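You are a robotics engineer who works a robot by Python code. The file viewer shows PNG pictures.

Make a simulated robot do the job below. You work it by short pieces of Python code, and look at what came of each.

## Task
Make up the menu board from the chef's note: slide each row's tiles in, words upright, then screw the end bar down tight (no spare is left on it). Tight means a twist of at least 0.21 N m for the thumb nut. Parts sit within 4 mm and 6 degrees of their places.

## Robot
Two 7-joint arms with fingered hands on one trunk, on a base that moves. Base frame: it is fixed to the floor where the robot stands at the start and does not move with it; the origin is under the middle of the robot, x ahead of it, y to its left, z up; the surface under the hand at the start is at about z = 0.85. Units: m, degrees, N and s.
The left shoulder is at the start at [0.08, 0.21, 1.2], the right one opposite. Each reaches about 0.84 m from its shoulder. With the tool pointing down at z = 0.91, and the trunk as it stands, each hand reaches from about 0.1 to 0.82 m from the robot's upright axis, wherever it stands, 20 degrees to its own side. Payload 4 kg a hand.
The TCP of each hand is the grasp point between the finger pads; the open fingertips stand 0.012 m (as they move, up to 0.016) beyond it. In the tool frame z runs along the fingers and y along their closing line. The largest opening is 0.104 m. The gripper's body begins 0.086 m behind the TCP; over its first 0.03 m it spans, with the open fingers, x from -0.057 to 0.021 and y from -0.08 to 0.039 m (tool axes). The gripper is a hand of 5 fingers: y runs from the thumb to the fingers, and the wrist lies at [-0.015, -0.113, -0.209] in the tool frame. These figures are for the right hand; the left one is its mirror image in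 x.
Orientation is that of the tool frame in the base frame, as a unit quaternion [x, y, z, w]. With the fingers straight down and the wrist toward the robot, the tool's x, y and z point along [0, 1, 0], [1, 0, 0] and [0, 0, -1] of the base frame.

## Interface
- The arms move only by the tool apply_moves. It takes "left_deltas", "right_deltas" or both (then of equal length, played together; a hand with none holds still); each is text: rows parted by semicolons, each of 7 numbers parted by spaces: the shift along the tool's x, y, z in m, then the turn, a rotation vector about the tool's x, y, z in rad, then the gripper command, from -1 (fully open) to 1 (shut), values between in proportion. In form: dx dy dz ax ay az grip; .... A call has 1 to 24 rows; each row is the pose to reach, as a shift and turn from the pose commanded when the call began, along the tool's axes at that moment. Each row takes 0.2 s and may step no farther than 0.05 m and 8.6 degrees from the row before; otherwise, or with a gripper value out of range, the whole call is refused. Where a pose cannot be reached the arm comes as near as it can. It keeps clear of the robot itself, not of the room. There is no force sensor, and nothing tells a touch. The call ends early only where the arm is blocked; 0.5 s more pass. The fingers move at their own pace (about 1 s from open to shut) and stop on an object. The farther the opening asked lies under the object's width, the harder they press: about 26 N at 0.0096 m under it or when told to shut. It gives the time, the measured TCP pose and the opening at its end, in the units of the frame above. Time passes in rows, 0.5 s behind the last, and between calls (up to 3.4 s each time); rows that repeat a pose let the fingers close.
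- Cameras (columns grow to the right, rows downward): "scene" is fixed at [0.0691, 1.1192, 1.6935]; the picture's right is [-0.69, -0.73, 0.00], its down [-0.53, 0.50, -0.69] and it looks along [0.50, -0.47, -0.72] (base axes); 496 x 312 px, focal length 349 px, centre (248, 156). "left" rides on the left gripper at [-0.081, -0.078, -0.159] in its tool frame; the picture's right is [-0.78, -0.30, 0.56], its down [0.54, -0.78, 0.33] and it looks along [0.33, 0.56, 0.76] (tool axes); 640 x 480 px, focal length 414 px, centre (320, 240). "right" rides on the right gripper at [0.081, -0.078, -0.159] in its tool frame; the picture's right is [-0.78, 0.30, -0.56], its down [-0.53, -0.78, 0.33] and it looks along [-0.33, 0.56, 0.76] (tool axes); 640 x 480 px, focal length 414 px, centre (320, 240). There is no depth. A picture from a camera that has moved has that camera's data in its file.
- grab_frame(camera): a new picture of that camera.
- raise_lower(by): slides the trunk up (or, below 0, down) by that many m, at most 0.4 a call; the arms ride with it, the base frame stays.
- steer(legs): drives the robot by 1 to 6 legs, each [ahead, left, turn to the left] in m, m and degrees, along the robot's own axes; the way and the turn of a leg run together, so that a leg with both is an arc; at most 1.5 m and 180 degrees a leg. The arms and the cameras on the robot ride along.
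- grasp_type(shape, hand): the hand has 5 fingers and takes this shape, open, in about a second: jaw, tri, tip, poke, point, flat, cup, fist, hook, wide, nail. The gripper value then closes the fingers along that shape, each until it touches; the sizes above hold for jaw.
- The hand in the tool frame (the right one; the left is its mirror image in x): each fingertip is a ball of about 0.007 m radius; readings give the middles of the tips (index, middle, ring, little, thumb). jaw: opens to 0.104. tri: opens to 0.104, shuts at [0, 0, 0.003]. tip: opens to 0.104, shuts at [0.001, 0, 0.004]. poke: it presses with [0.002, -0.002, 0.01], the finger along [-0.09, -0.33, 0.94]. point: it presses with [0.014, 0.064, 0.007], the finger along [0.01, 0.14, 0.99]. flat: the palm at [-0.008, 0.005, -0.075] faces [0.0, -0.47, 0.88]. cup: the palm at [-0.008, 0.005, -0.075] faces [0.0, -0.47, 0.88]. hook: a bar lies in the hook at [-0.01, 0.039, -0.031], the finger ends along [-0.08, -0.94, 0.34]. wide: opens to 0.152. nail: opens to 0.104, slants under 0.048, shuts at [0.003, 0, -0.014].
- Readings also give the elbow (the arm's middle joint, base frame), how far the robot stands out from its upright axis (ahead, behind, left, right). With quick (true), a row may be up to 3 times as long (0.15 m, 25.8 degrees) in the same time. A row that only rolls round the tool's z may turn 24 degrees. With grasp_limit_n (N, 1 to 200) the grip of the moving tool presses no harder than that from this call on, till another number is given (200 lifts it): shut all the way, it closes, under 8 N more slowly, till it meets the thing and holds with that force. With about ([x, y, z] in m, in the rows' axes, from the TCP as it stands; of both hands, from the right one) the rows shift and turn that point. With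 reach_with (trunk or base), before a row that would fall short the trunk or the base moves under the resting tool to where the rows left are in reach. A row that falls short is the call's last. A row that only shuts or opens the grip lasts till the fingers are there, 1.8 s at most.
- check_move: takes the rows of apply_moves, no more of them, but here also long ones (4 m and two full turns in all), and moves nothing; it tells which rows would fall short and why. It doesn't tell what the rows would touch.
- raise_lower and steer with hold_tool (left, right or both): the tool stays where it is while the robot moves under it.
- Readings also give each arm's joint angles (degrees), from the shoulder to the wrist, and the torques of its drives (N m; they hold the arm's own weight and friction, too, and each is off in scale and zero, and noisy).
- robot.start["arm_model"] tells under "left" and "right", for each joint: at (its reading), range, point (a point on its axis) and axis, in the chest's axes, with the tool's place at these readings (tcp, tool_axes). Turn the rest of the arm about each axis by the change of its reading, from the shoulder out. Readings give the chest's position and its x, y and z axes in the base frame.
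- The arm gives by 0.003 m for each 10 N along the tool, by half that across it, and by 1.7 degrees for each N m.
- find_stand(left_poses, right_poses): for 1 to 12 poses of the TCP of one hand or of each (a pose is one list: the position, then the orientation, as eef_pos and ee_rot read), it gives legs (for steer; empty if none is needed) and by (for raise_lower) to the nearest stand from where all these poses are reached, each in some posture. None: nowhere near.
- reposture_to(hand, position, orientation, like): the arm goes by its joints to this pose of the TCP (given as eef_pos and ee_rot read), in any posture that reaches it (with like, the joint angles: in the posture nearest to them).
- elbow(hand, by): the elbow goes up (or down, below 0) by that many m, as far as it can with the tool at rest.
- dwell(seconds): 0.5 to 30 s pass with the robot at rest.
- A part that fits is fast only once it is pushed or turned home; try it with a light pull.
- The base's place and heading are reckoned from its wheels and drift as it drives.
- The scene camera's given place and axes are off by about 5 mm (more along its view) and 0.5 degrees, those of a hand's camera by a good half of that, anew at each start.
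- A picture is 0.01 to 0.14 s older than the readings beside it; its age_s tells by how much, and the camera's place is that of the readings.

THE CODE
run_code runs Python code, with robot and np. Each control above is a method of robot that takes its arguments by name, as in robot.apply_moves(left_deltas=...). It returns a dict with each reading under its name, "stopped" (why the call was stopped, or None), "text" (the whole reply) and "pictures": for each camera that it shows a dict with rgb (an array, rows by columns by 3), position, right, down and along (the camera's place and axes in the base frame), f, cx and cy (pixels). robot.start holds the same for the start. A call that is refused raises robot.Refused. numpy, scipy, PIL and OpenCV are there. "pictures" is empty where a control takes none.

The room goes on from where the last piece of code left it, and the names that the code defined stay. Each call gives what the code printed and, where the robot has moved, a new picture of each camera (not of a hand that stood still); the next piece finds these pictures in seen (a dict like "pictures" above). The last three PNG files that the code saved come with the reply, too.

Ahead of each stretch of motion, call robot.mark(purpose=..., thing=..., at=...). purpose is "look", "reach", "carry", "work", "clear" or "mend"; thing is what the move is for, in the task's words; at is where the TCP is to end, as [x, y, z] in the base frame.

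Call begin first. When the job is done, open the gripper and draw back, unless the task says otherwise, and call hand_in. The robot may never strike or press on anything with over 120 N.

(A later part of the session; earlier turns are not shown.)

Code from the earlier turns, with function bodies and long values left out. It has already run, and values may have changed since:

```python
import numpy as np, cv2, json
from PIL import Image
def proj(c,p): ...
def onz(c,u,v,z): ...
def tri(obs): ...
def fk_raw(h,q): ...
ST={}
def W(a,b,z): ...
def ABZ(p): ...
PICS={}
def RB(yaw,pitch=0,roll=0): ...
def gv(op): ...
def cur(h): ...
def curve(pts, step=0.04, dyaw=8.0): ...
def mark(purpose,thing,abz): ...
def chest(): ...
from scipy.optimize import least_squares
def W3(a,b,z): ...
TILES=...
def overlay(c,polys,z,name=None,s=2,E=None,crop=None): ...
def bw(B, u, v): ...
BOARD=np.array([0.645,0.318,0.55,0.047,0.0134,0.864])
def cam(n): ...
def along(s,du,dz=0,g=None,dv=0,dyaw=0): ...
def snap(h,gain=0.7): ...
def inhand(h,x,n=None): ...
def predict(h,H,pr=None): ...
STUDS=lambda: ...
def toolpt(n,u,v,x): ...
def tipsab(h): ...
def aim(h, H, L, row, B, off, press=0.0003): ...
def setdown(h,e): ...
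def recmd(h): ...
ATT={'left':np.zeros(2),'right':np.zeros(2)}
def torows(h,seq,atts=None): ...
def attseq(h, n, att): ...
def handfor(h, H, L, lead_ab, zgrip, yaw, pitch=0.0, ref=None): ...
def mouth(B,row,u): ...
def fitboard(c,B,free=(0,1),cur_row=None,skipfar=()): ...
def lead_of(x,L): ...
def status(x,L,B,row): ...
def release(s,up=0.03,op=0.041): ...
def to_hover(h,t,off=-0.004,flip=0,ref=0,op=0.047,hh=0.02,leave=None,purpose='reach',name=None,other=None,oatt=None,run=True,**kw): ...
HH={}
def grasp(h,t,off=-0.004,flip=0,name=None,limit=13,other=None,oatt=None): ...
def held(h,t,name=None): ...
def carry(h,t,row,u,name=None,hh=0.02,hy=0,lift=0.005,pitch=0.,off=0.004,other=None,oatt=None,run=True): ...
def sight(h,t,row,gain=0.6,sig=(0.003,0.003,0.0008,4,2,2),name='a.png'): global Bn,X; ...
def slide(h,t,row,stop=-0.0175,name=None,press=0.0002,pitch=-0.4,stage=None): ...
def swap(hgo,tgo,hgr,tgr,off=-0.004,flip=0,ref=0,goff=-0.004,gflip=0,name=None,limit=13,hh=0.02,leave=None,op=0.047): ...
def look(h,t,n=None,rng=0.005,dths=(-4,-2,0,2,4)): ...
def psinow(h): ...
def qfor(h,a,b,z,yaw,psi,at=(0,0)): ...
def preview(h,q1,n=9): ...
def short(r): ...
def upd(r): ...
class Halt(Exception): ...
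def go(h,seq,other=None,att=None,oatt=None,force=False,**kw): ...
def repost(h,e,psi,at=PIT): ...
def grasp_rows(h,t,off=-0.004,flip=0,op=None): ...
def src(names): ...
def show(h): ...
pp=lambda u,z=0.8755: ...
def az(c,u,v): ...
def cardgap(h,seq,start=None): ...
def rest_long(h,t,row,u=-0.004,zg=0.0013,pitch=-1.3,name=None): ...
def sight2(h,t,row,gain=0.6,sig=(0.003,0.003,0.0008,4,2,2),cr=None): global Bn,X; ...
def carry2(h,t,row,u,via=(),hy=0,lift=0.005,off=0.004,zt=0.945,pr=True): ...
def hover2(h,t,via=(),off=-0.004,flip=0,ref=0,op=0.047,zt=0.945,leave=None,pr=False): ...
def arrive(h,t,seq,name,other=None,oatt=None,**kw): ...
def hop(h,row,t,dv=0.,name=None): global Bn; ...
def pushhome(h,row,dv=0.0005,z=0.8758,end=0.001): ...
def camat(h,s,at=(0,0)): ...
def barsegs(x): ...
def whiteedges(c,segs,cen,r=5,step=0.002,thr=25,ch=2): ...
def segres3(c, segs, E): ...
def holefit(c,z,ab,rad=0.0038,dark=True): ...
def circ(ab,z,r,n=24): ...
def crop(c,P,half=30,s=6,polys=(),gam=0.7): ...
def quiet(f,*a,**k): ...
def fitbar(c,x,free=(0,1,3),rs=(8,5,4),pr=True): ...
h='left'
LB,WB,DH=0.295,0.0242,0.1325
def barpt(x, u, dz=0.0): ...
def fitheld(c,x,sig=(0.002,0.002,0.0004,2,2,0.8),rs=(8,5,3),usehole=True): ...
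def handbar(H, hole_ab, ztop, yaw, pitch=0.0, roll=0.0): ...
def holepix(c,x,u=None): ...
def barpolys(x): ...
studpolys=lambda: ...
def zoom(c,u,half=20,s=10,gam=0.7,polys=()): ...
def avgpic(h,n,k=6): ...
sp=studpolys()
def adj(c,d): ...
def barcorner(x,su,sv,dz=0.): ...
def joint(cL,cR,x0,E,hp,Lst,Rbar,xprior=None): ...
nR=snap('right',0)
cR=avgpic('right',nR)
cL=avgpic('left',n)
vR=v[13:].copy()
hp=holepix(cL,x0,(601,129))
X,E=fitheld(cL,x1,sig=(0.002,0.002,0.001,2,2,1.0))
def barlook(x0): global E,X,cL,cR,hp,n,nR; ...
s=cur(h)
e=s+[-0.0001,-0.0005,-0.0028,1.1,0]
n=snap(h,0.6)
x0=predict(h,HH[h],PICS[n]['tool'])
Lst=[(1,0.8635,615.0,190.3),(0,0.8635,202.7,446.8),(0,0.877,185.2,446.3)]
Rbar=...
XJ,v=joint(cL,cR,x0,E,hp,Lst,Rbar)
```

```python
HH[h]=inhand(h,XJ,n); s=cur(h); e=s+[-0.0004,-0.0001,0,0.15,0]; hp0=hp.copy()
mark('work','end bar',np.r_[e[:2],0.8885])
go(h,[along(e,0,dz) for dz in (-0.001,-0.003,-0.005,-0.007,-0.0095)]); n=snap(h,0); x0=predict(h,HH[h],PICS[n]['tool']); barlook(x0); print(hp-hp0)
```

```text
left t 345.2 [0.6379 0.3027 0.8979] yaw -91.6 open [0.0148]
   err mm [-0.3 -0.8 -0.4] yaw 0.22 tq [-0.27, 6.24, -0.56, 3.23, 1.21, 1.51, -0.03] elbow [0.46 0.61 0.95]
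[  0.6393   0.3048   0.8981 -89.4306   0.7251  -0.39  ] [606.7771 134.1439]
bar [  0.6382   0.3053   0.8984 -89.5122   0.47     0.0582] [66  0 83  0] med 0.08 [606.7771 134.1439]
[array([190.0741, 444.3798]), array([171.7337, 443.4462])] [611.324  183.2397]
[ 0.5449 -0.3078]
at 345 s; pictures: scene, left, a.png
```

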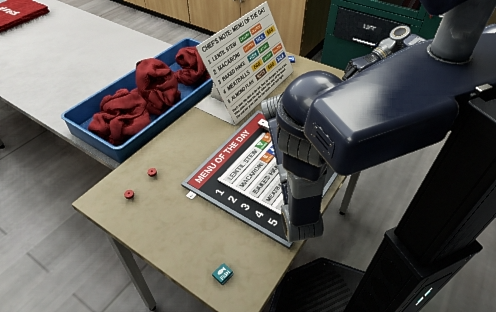

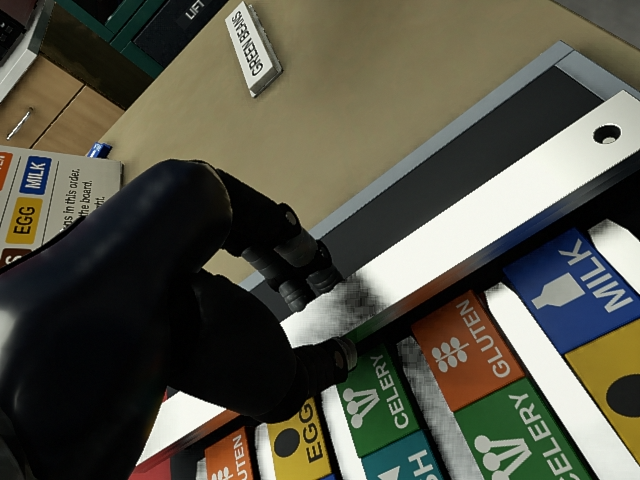

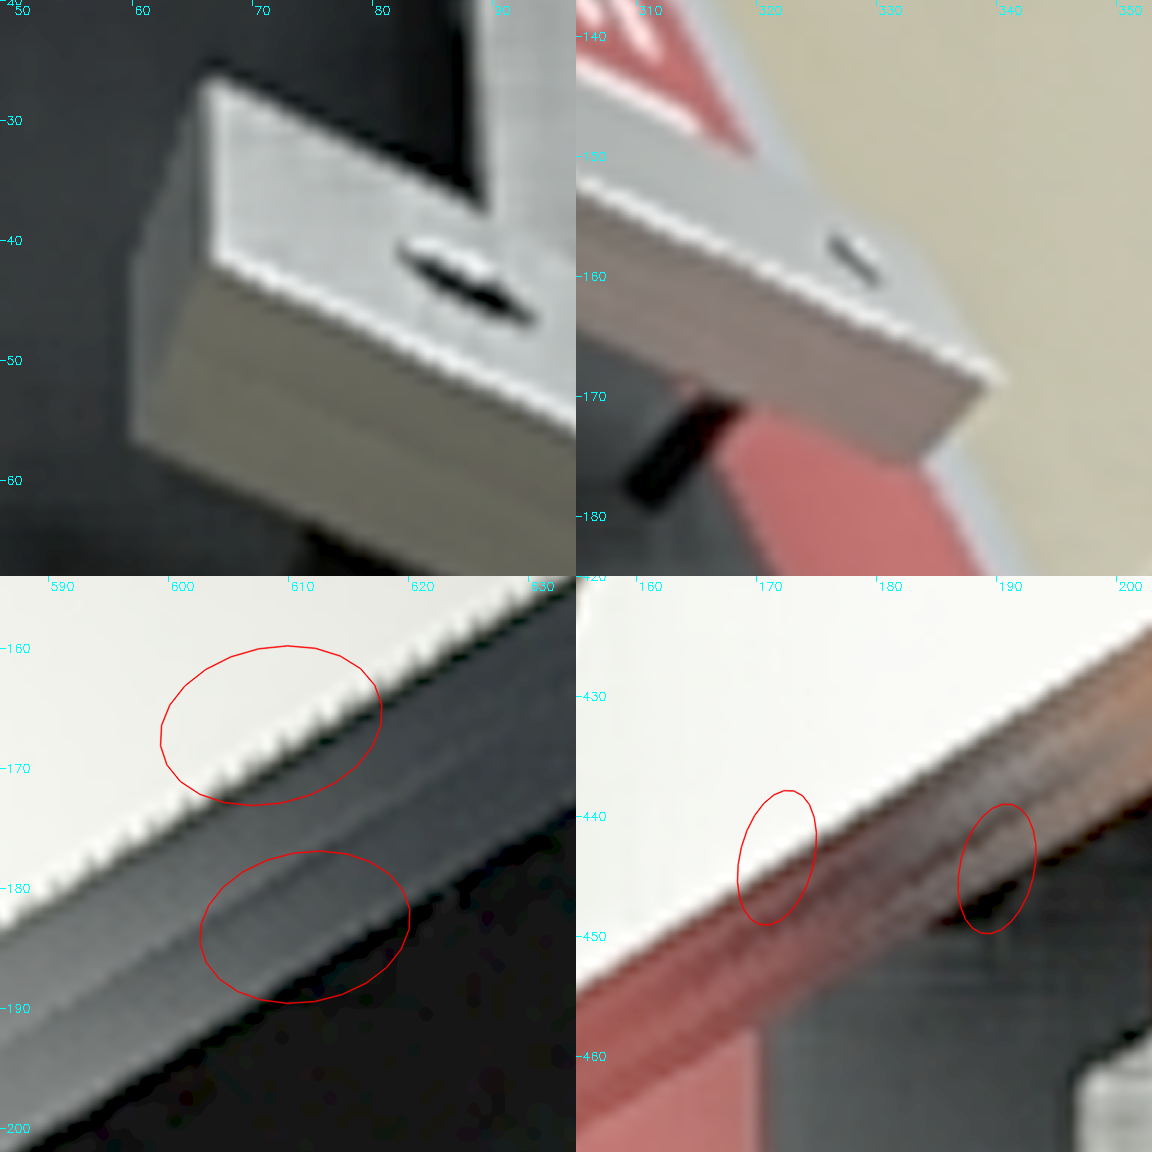

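```python
s=cur(h); e=s.copy(); e[2]=0.8882; e[1]+=0.0003
go(h,[s+(e-s)*k for k in (0.3,0.6,0.85,1)]); print(tipsab(h))
mark('clear','end bar',e); go(h,[np.r_[e[:4],gv(0.034)]]); n=snap(h,0); nR=snap('right',0); cR=avgpic('right',nR,4)
xs=np.r_[bw(BOARD,np.array(-0.0155),np.array(0.)),0.8755,BOARD[2]-90,0,0]
overlay(adj(cR,vR),barpolys(xs),0,'a.png',4,None,(40,0,380,220)); overlay(cam(n),barpolys(xs)[:1],0,'b.png',2);
```

```text
left t 346.1 [0.6396 0.3043 0.8913] yaw -91.5 open [0.0149]
   err mm [1.4 0.4 3.1] yaw 0.34 tq [-0.75, 4.82, -0.93, 1.59, 0.63, 0.91, -0.07] elbow [0.46 0.62 0.95]
[array([0.6305, 0.2889, 0.8856]), array([0.6475, 0.2888, 0.885 ]), array([0.6383, 0.3223, 0.8835])]
left t 347.6 [0.6376 0.3038 0.8899] yaw -91.6 open [0.0338]
   err mm [-0.5 -0.1  1.7] yaw 0.23 tq [0.12, 3.6, 0.36, 1.64, 0.05, 0.01, -0.11] elbow [0.46 0.62 0.95]
at 348 s; pictures: scene, left, a.png, b.png
```

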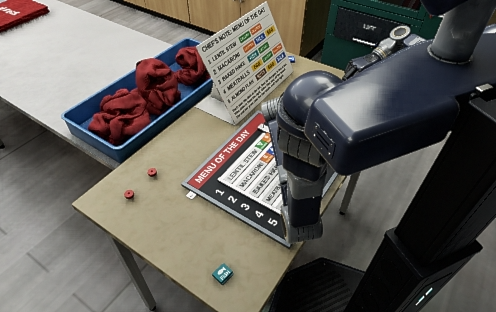

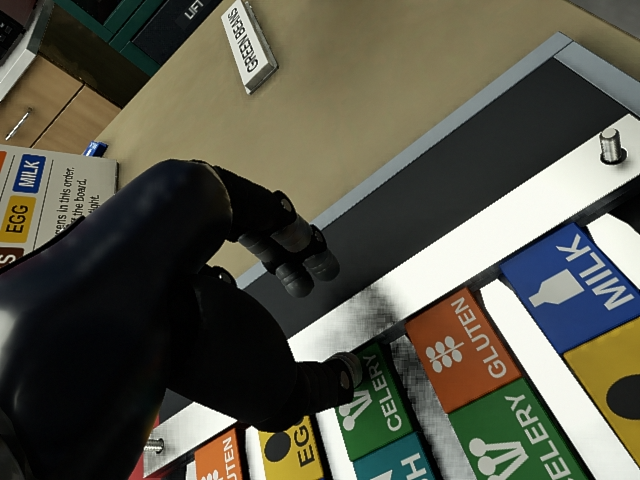

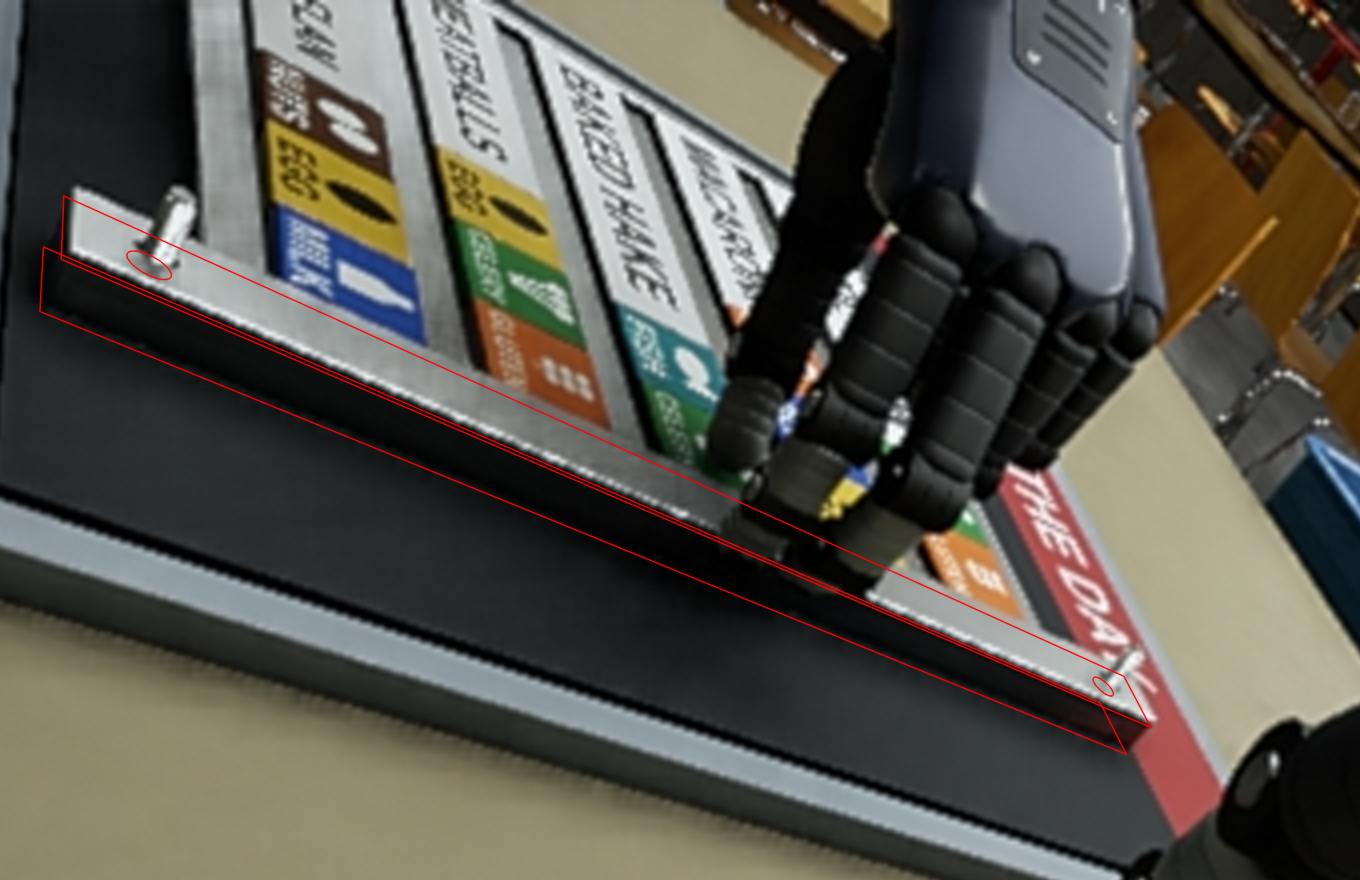

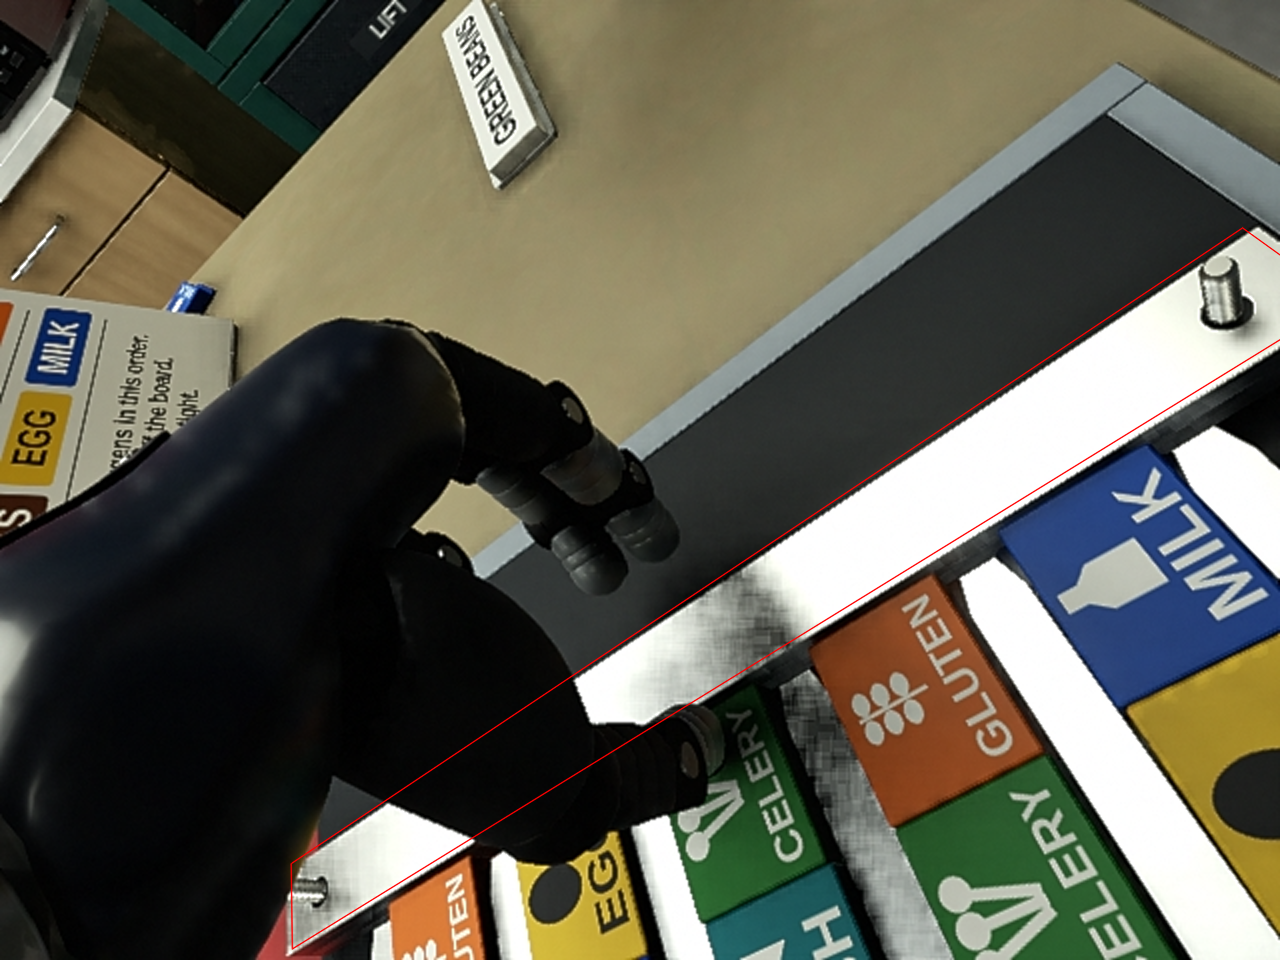

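```python
def darkblob(c,u,half=11):
    x0,y0=int(u[0])-half,int(u[1])-half; g=cv2.resize(c['rgb'][y0:y0+2*half,x0:x0+2*half,0],None,fx=8,fy=8,interpolation=cv2.INTER_CUBIC).astype(float)
    m=(g<0.5*(np.percentile(g,80)+np.percentile(g,3))).astype(np.uint8); k=min([k for k in cv2.findContours(m,cv2.RETR_EXTERNAL,cv2.CHAIN_APPROX_NONE)[0] if cv2.contourArea(k)>1000],key=lambda k:np.linalg.norm(k[:,0].mean(0)-half*8)); M=cv2.moments(cv2.convexHull(k))
    return (np.array([M['m10'],M['m01']])/M['m00']+0.5)/8+[x0,y0]
obs2=[(cam(k),*darkblob(cam(k),u,hf)) for k,u,hf in (('L77',(470,388),16),('L81',(446,391),18),('L110',(387,53),9),('L119',(372,14),9)) if u[1]>20]
p2,e_=tri(obs2); print('nut2',ABZ(p2),e_)
obs1=[(cam(k),*darkblob(cam(k),u,10)) for k,u in (('L91',(351,207)),('L92',(328,186)))]
for z in (0.861,0.863,0.865): print(z,[ABZ(onz(*o,z)).round(4) for o in obs1])
def prism(ab,z0,z1,r,ph):
    t=np.radians(ph+36*np.arange(10)); return [W3(ab[0]+r*np.cos(t),ab[1]+r*np.sin(t),np.full(10,z)) for z in (z0,z1)]
N2=ABZ(p2); N1=ABZ(onz(*obs1[1],N2[2]))
Image.fromarray(np.hstack([zoom(c_,(u,v_),45,5,0.7,[circ(N[:2],z,0.0138) for z in (0.85,N[2])]) for (c_,u,v_),N in ((obs2[1],N2),(obs2[2],N2),(obs1[1],N1))])).save('a.png')
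```

```text
nut2 [0.9443 0.7641 0.8649] [array([0.2, 0.4]), array([-0.3, -0.6]), array([ 0.1, -0. ])]
0.861 [array([0.9543, 0.6656, 0.861 ]), array([0.9541, 0.6655, 0.861 ])]
0.863 [array([0.9527, 0.6649, 0.863 ]), array([0.9523, 0.6647, 0.863 ])]
0.865 [array([0.9512, 0.6642, 0.865 ]), array([0.9504, 0.6639, 0.865 ])]
at 348 s; pictures: a.png
```

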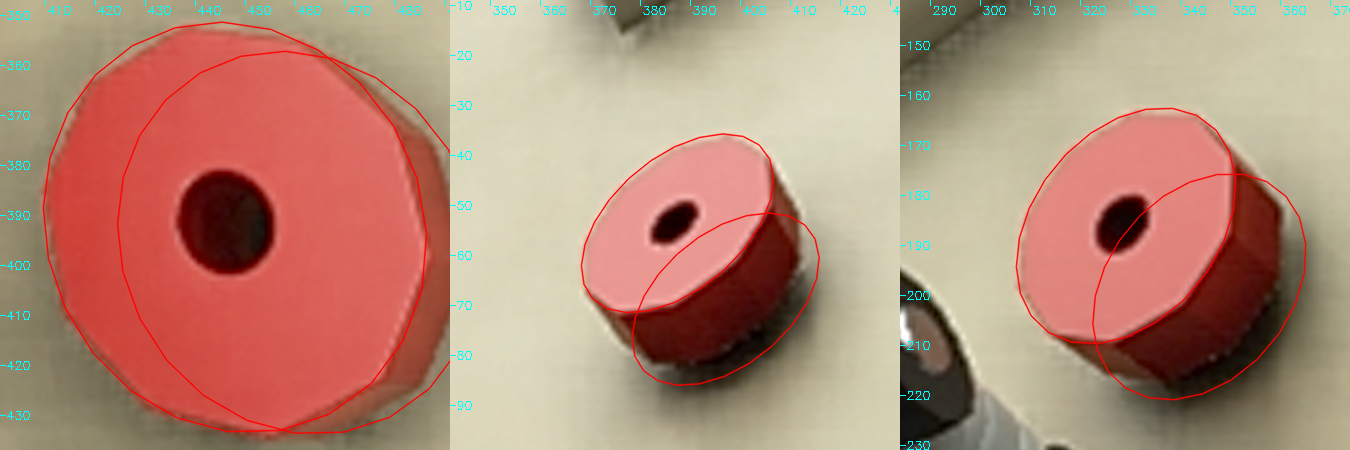

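```python
ZN=0.865; TILES['NUT1']=[0.9508,0.664,0.,0.027,'red']; TILES['NUT2']=[0.9443,0.7641,0.,0.027,'red']
s=cur(h); lv=[along(s,0,0.008),along(s,0,0.024)]
seq,cl=hover2(h,'NUT1',via=[(0.80,0.42,-55)],off=0,ref=0,op=0.042,leave=lv); assert cl>0.002
mark('reach','thumb nut',seq[-1]); go(h,seq,att=((0,0),2,len(seq)-3)); n=snap(h); c=cam(n)
u=darkblob(c,proj(c,W(0.9508,0.664,ZN)),14); N1=ABZ(onz(c,*u,ZN)); print(u,N1,ST['left_fingertips'])
Image.fromarray(zoom(c,u,70,6,0.8,[circ(N1[:2],z,0.0136) for z in (0.8545,ZN)])).save('a.png')
```

```text
rows 18 stud clearance 60.1 mm (row 6), over tiles 2.2 mm (row 1)
   card gap 112 mm (row 8)
left t 351.7 [0.9485 0.6657 0.8928] yaw 0.1 open [0.0377]
   err mm [-2.3  1.7 -0.2] yaw 0.10 tq [0.39, 9.9, -3.32, 2.47, 0.56, 1.05, -0.11] elbow [0.6  0.52 1.  ]
   fused-cmd [-2.5  1.5 -0.3] rot [0.03 0.01 0.03]
[350.5777 321.5651] [0.9519 0.6647 0.865 ] [[-0.0092, 0.027, 0.0037], [0.0079, 0.0278, 0.0038], [0.0251, -0.007, -0.0557], [0.0361, -0.0084, -0.0616], [-0.0004, -0.0293, 0.0038]]
at 352 s; pictures: scene, left, a.png
```

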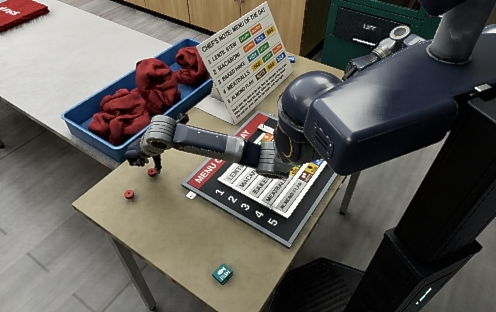

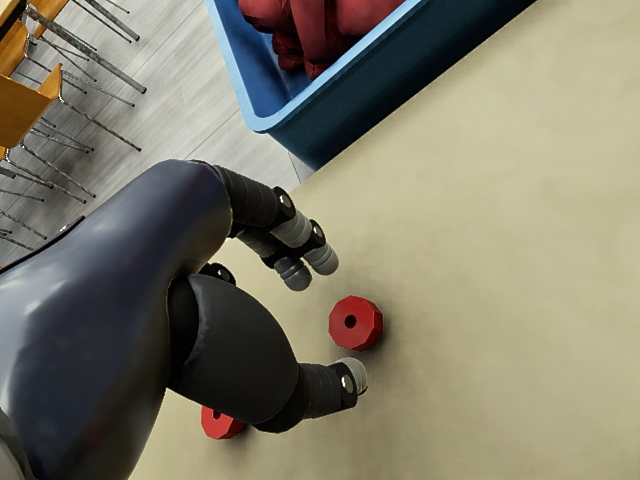

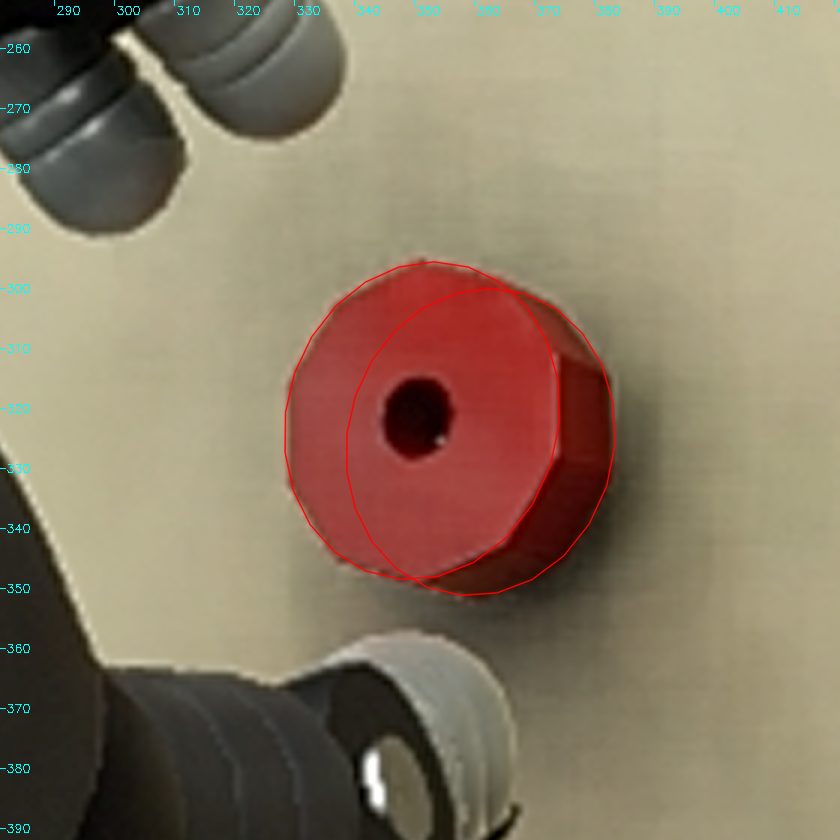

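```python
def nutgrasp(N,yaw):
    s=cur(h); e=np.r_[ABZ(W(N[0],N[1],0)-RB(yaw)@np.array([-0.0004,-0.0005,0]))[:2],0.8643,yaw,s[4]]
    seq=[np.r_[e[:2],e[2]+dz,e[3:]] for dz in (0.017,0.007,0.002,0)]+[np.r_[e[:4],1.]]
    mark('reach','thumb nut',e); go(h,seq,grasp_limit_n=13); n=snap(h,0.5); c=avgpic(h,n,4)
    u=darkblob(c,proj(c,W(N[0],N[1],ZN)),16); P=onz(c,*u,ZN); p,R=c['tool']; HN=R.T@(P-p); print(u,ABZ(P),'in hand',HN,np.array(ST['left_fingertips'])[[0,1,4]].tolist())
    Image.fromarray(zoom(c,u,70,6,0.8,[circ(ABZ(P)[:2],z,0.0136) for z in (0.8545,ZN)])).save('a.png'); return HN,u,c
HN,uN,cN=nutgrasp(N1,0.)
```

```text
left t 353.9 [0.9535 0.6659 0.862 ] yaw 0.1 open [0.0202]
   err mm [ 1.2  0.8 -2.3] yaw 0.10 tq [0.15, 8.84, -3.09, 2.61, 0.48, 0.95, -0.07] elbow [0.59 0.53 0.99]
   fused-cmd [ 1.2  0.3 -2.2] rot [-0.04 -0.01  0.03]
[318.4264 314.5799] [0.9537 0.6657 0.865 ] in hand [ 0.0005  0.0008 -0.0018] [[-0.0094, 0.0155, 0.004], [0.0097, 0.0175, 0.0043], [0.0001, -0.0186, 0.0026]]
at 354 s; pictures: scene, left, a.png
```

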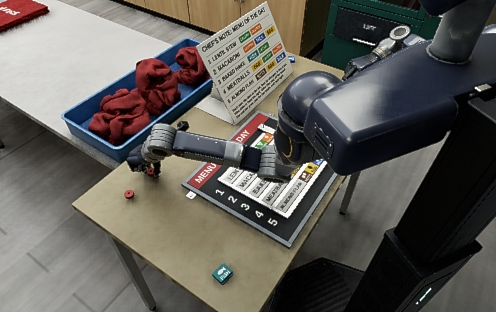

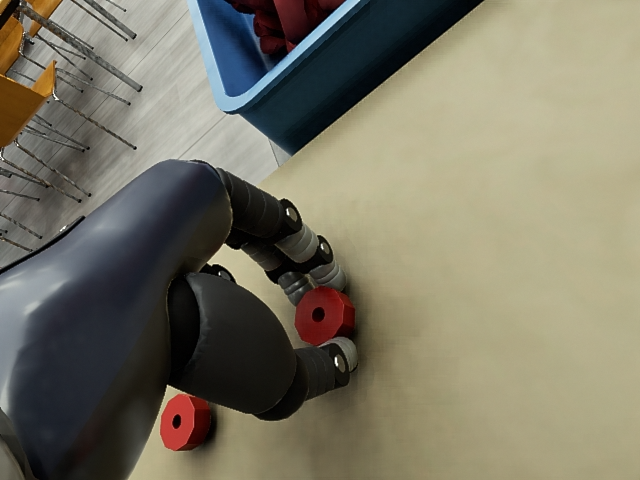

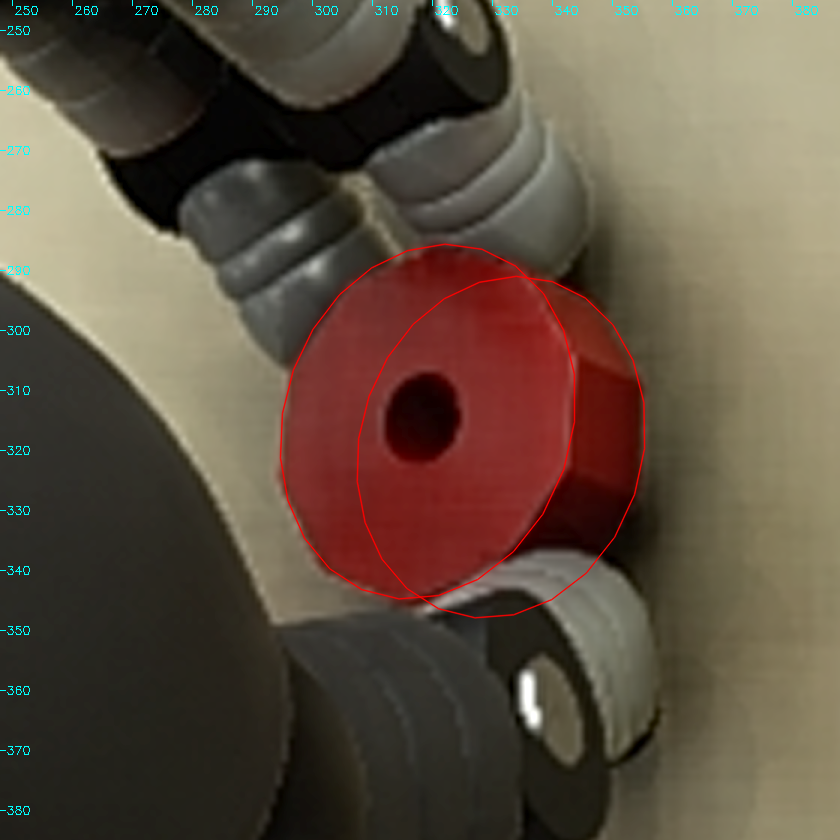

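```python
def nuthand(ab,ztop,yaw,g=1.):
    o=ABZ(RB(yaw)@HN); return np.array([ab[0]-o[0],ab[1]-o[1],ztop-o[2],yaw,g])
def nutcarry(i,yaw,via):
    e=nuthand(STUDS()[i],0.8925+0.015+0.008,yaw); s=cur(h); seq=[along(s,0,0.005),along(s,0,0.016)]; p=along(e,0,0.008)
    seq+=curve([seq[-1],np.r_[s[:2],0.945,s[3],1]]+[np.r_[v_[0],v_[1],0.95,v_[2],1] for v_ in via]+[np.r_[e[:2],0.945,e[3],1],p],0.036,8.2)+[along(e,0,0.002),e]
    assert cardgap(h,seq)>0.01
    return seq
def nutlook(i):
    global n,nR,cL,cR
    n=snap(h,0.5); nR=snap('right',0); cL=avgpic(h,n,5); cR=adj(avgpic('right',nR,5),vR); S=STUDS()[i]; p,R=cL['tool']; P=ABZ(p+R@HN)
    pol=[circ(S,z,0.003) for z in (0.8765,0.8925)]+[circ(P[:2],P[2]+dz,r) for dz,r in ((0,0.0136),(-0.0105,0.0136))]
    u=darkblob(cL,proj(cL,W(*P)),16); print('nut top',P.round(4),'stud',S.round(4),'hole px',u,'pred',proj(cL,W(*P)),'stud px',proj(cL,W(*S,0.8765)),proj(cL,W(*S,0.8925)))
    Image.fromarray(np.hstack([zoom(cL,(345,322),55,7,0.7,pol),zoom(cR,proj(cR,W(*S,0.897)),35,11,0.7,pol)])).save('a.png'); return u
seq=nutcarry(0,10,[(0.84,0.46,5)])
mark('carry','thumb nut',seq[-1]); go(h,seq); u=nutlook(0); print(ST['left_joint angles'],ST["left joints allow a turn about the tool's z of"])
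```

```text
card gap 68 mm (row 13)
left t 358.5 [0.7708 0.3058 0.9137] yaw 10.2 open [0.0195]
   err mm [-0.1 -0.1  0. ] yaw 0.19 tq [0.0, 9.52, -3.2, 2.25, -0.64, 0.84, -0.07] elbow [0.44 0.47 1.  ]
   fused-cmd [ 0.3 -0.1  0.5] rot [0.04 0.1  0.21]
nut top [0.7717 0.3064 0.9157] stud [0.7715 0.3065] hole px [318.5104 315.2028] pred [318.4264 314.5799] stud px [359.6899 329.3211] [344.2952 323.9525]
[-65.0, 34.9, 50.8, 90.8, -55.9, -86.4, 45.5] [140.0, -130.0]
at 359 s; pictures: scene, left, a.png
```

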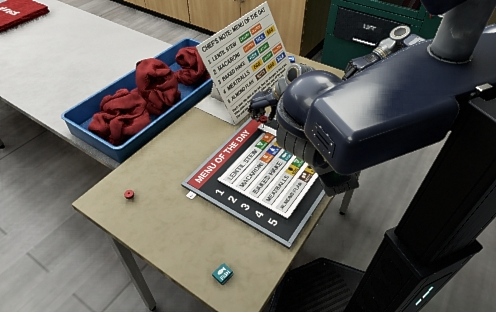

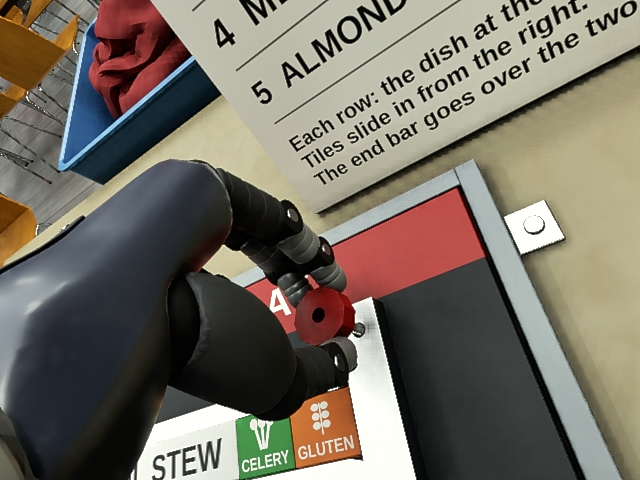

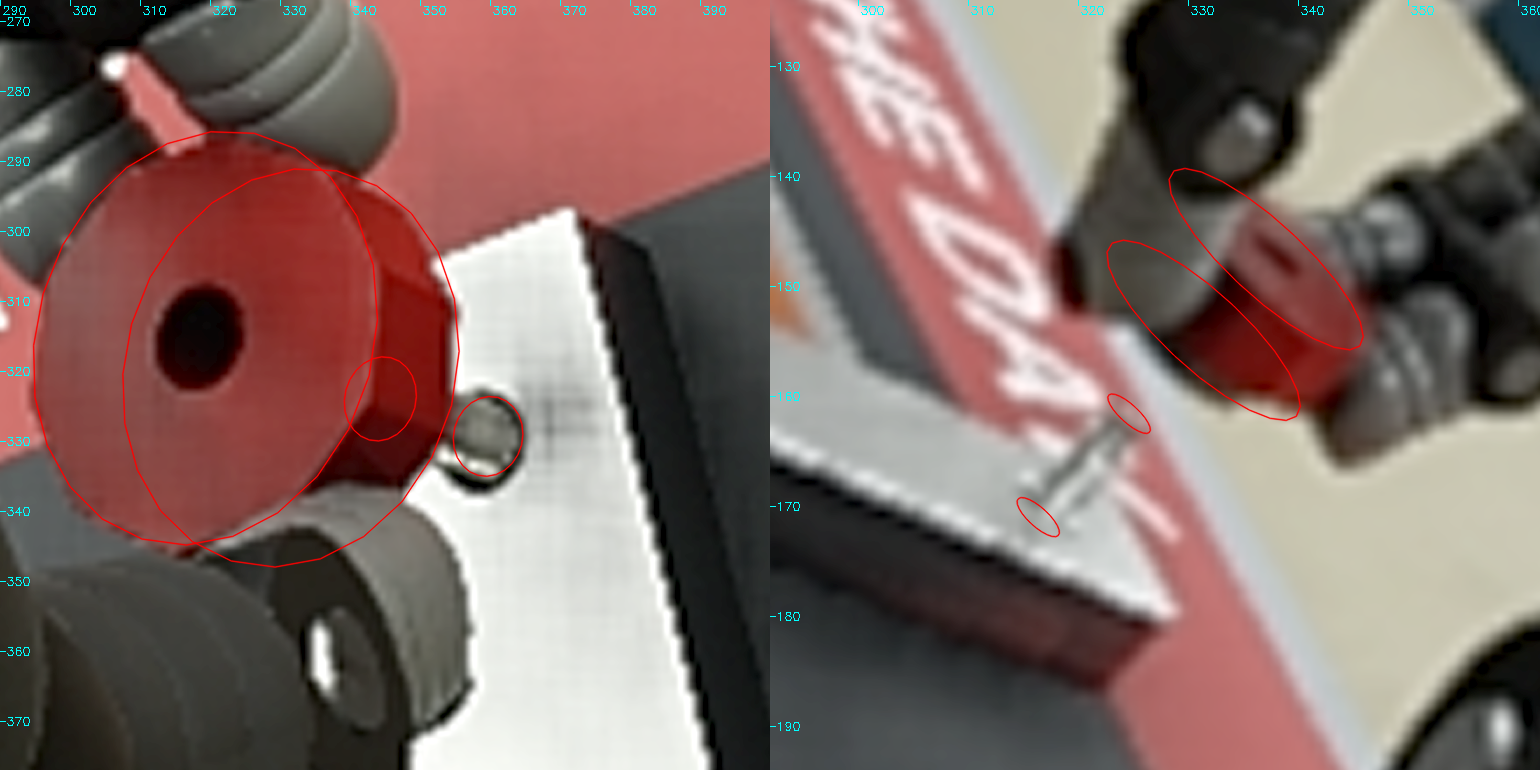

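```python
S=STUDS()[0]
for zb in (0.876,0.877,0.878):
    d=W(*S,zb)-onz(cL,358.3,329.8,zb); c2=dict(cL); c2['position']=cL['position']+d
    p,e_=tri([(c2,*u),(cR,338.1,147.3)]); print(zb,'nut-stud',((ABZ(p)[:2]-S)*1e3).round(1),ABZ(p)[2].round(4),e_,'left only',((ABZ(onz(c2,*u,0.9157))[:2]-S)*1e3).round(1))
print(ABZ(onz(cL,358.3,329.8,0.877)))
```

```text
0.876 nut-stud [-1.  -2.1] 0.9174 [array([ 0. , -0.1]), array([-0., -0.])] left only [-0.3 -1.1]
0.877 nut-stud [-0.5 -1.6] 0.9172 [array([ 0.1, -0.2]), array([-0. , -0.1])] left only [ 0.  -0.6]
0.878 nut-stud [-0.1 -1. ] 0.9169 [array([ 0.2, -0.3]), array([-0.1, -0.1])] left only [ 0.4 -0.1]
[0.7714 0.3071 0.877 ]
at 359 s; pictures: none, as the robot has not moved
```

```python
s=cur(h); e=s+[0.0002,0.0011,0,0,0]; tq0=np.array(ST['left_joint torques'])
mark('work','thumb nut',along(e,0,-0.011))
go(h,[along(e,0,dz) for dz in (-0.003,-0.006,-0.008,-0.0095,-0.011)])
def nutlook2(i):
    global n,nR,cL,cR
    n=snap(h,0); nR=snap('right',0); cL=avgpic(h,n,5); cR=adj(avgpic('right',nR,5),vR); S=STUDS()[i]; p,R=cL['tool']; P=ABZ(p+R@HN)
    pol=[circ(S,z,0.003) for z in (0.877,0.8925)]+[circ(P[:2],P[2]+dz,r) for dz,r in ((0,0.0136),(-0.0105,0.0136))]
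    try: u=darkblob(cL,proj(cL,W(*P)),16)
    except Exception: u=None
    print('nut top',P.round(4),'stud',S.round(4),'hole px',u,'pred',proj(cL,W(*P)))
    Image.fromarray(np.hstack([zoom(cL,(335,322),55,7,0.7,pol),zoom(cR,proj(cR,W(*S,0.892)),35,11,0.7,pol)])).save('a.png'); return u
u=nutlook2(0); print(np.array(ST['left_joint torques'])-tq0)
```

```text
left t 360.0 [0.7725 0.3073 0.9024] yaw 10.0 open [0.0195]
   err mm [ 1.3  0.3 -0.5] yaw -0.08 tq [0.88, 9.02, -2.63, 2.32, -1.02, 0.85, -0.06] elbow [0.44 0.48 0.99]
nut top [0.7737 0.3073 0.9041] stud [0.7715 0.3065] hole px [318.4633 315.2263] pred [318.4264 314.5799]
[ 0.88 -0.5   0.57  0.07 -0.38  0.01  0.01]
at 360 s; pictures: scene, left, a.png
```

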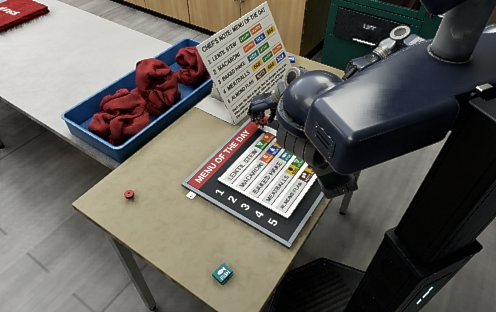

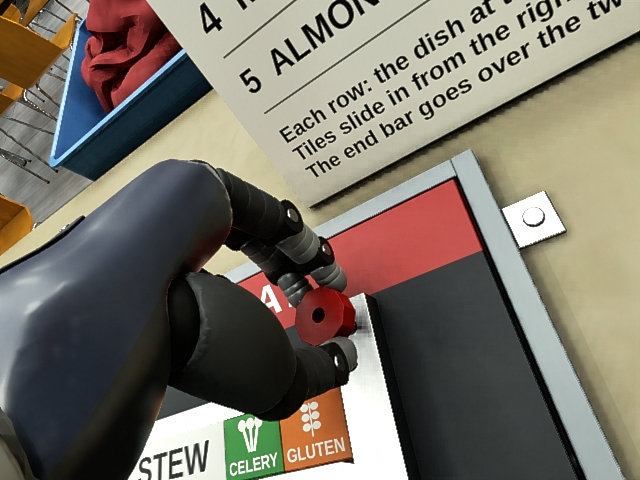

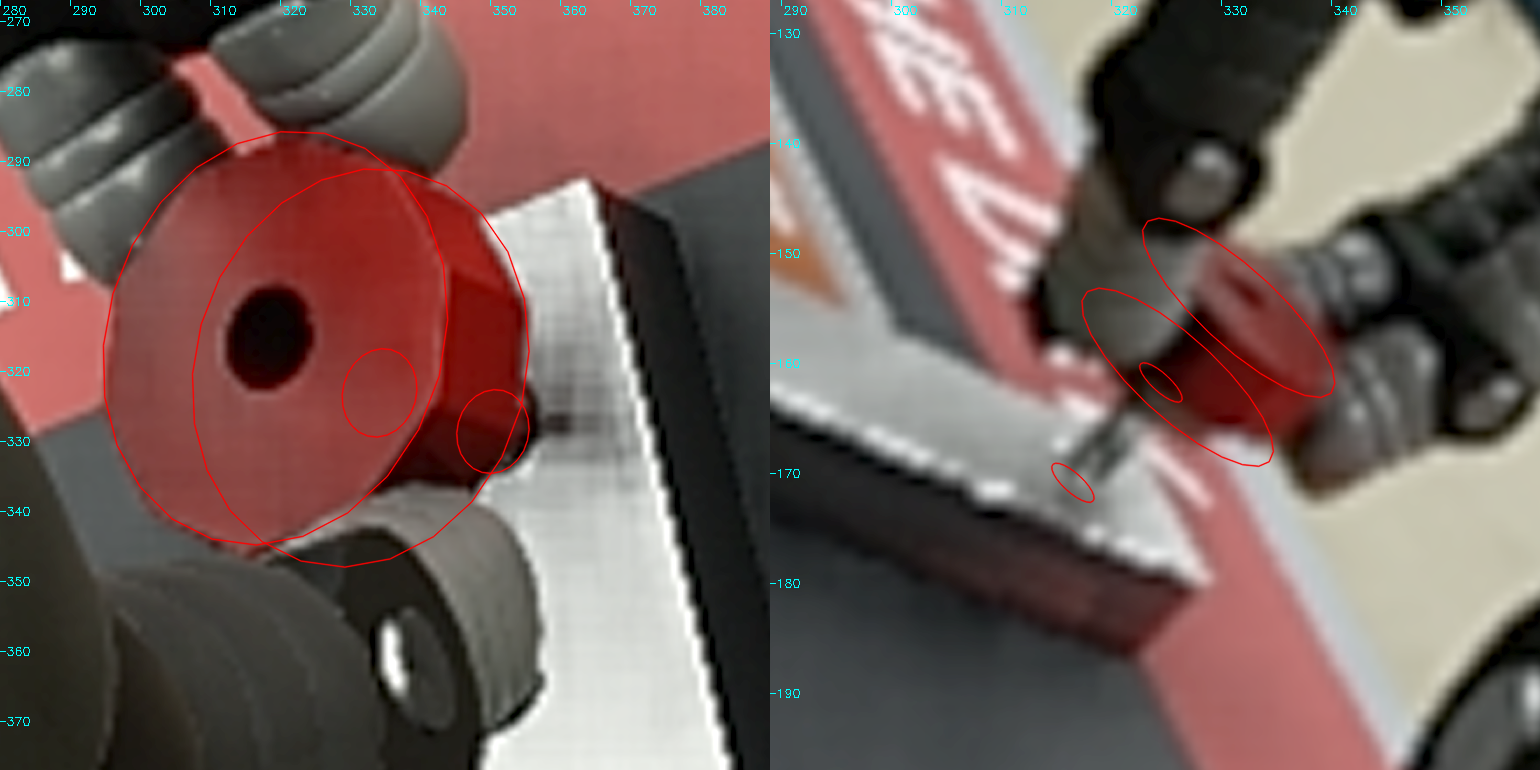

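```python
def wrench(h,tq=None):
    # least-squares load on the tool from joint torques (difference to a reference)
    c,A=chest(); q=np.array(ST[h+'_joint angles']); p,R,pts,ax=fk_raw(h,q); J=np.array([np.r_[np.cross(a_,p-pt),a_] for pt,a_ in zip(pts,ax)])
    return J,A
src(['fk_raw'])
s=cur(h); go(h,[along(s,0,dz) for dz in (-0.0015,-0.003)]); u=nutlook2(0); print(np.array(ST['left_joint torques'])-tq0)
```

```text
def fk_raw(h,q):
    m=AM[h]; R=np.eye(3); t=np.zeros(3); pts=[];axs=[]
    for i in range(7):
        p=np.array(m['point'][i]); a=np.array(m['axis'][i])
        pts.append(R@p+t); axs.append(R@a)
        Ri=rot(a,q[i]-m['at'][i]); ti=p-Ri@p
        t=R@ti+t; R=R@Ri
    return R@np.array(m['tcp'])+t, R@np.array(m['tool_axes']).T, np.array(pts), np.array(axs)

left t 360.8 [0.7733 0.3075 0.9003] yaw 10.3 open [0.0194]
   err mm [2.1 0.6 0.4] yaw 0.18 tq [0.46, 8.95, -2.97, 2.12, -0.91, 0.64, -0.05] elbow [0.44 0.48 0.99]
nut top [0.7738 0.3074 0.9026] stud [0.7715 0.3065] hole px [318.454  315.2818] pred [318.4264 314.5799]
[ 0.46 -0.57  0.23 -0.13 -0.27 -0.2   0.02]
at 361 s; pictures: scene, left, a.png
```

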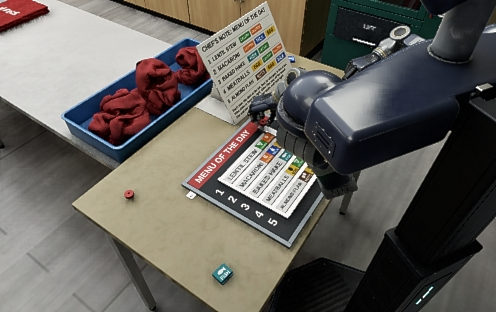

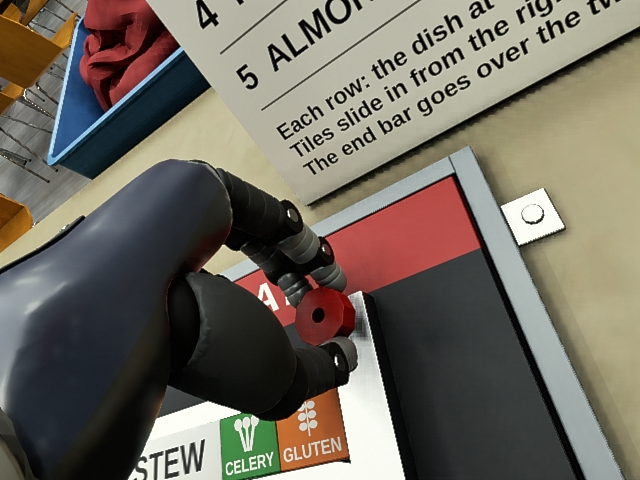

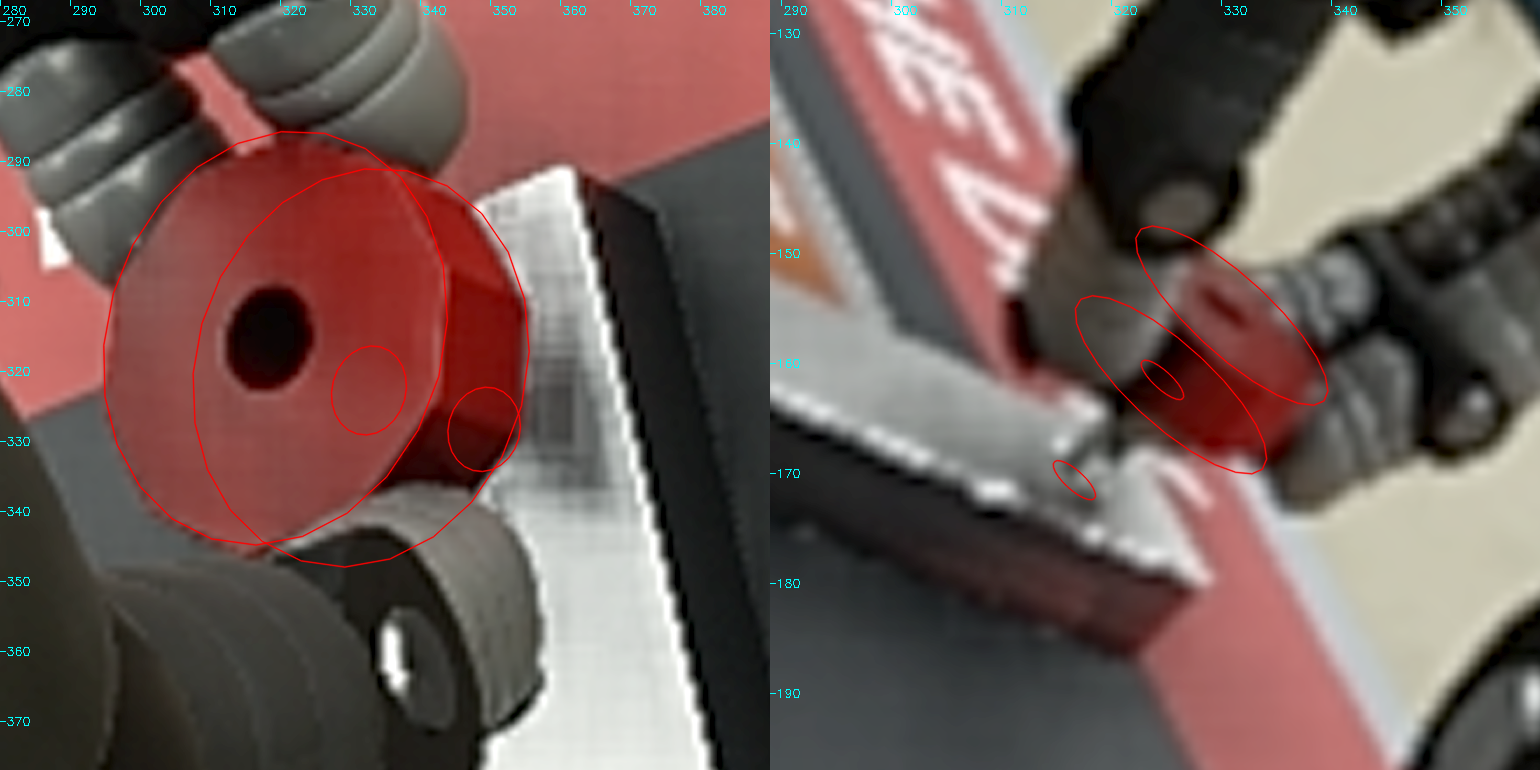

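```python
SIGQ=np.array([0.4,0.5,0.4,0.25,0.12,0.12,0.04])
def load(dt):
    c,A=chest(); q=np.array(ST[h+'_joint angles']); p,R,pts,ax=fk_raw(h,q); J=np.array([np.r_[A@np.cross(a_,p-pt),A@a_] for pt,a_ in zip(pts,ax)])
    M=np.c_[J[:,:3],J[:,5]]/SIGQ[:,None]; w=np.linalg.lstsq(M,-dt/SIGQ,rcond=None)[0]; return ABZ(w[:3]).round(1),round(w[3],3)
print(load(np.array(ST['left_joint torques'])-tq0))
for k in range(3):
    s=cur(h); go(h,[along(s,0,-0.0025)]); F,T=load(np.array(ST['left_joint torques'])-tq0); print('load on tool',F,T)
    if F[2]>3: break
u=nutlook2(0)
```

```text
(array([-0.3, -1.1,  0.6]), np.float64(-0.068))
left t 361.5 [0.772  0.307  0.8985] yaw 10.2 open [0.0198]
   err mm [0.8 0.  1.1] yaw 0.08 tq [0.84, 7.23, -1.53, 1.83, -0.81, 0.12, -0.21] elbow [0.44 0.48 0.99]
load on tool [ 0.3 -3.   2.9] 0.011
left t 362.0 [0.7729 0.3063 0.8959] yaw 10.2 open [0.0198]
   err mm [ 1.7 -0.7  1. ] yaw 0.08 tq [0.5, 7.45, -1.78, 2.65, -1.27, 0.58, -0.13] elbow [0.44 0.48 0.99]
load on tool [-1.  -2.9  0.6] -0.02
left t 362.5 [0.7728 0.3063 0.8957] yaw 10.2 open [0.0199]
   err mm [ 1.6 -0.7  3.3] yaw 0.08 tq [0.55, 6.69, -1.2, 1.82, -0.95, 0.11, -0.14] elbow [0.44 0.48 0.99]
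load on tool [-0.  -3.2  3.2] -0.076
nut top [0.7736 0.3068 0.8972] stud [0.7715 0.3065] hole px [317.722  315.8019] pred [318.4264 314.5799]
at 363 s; pictures: scene, left, a.png
```

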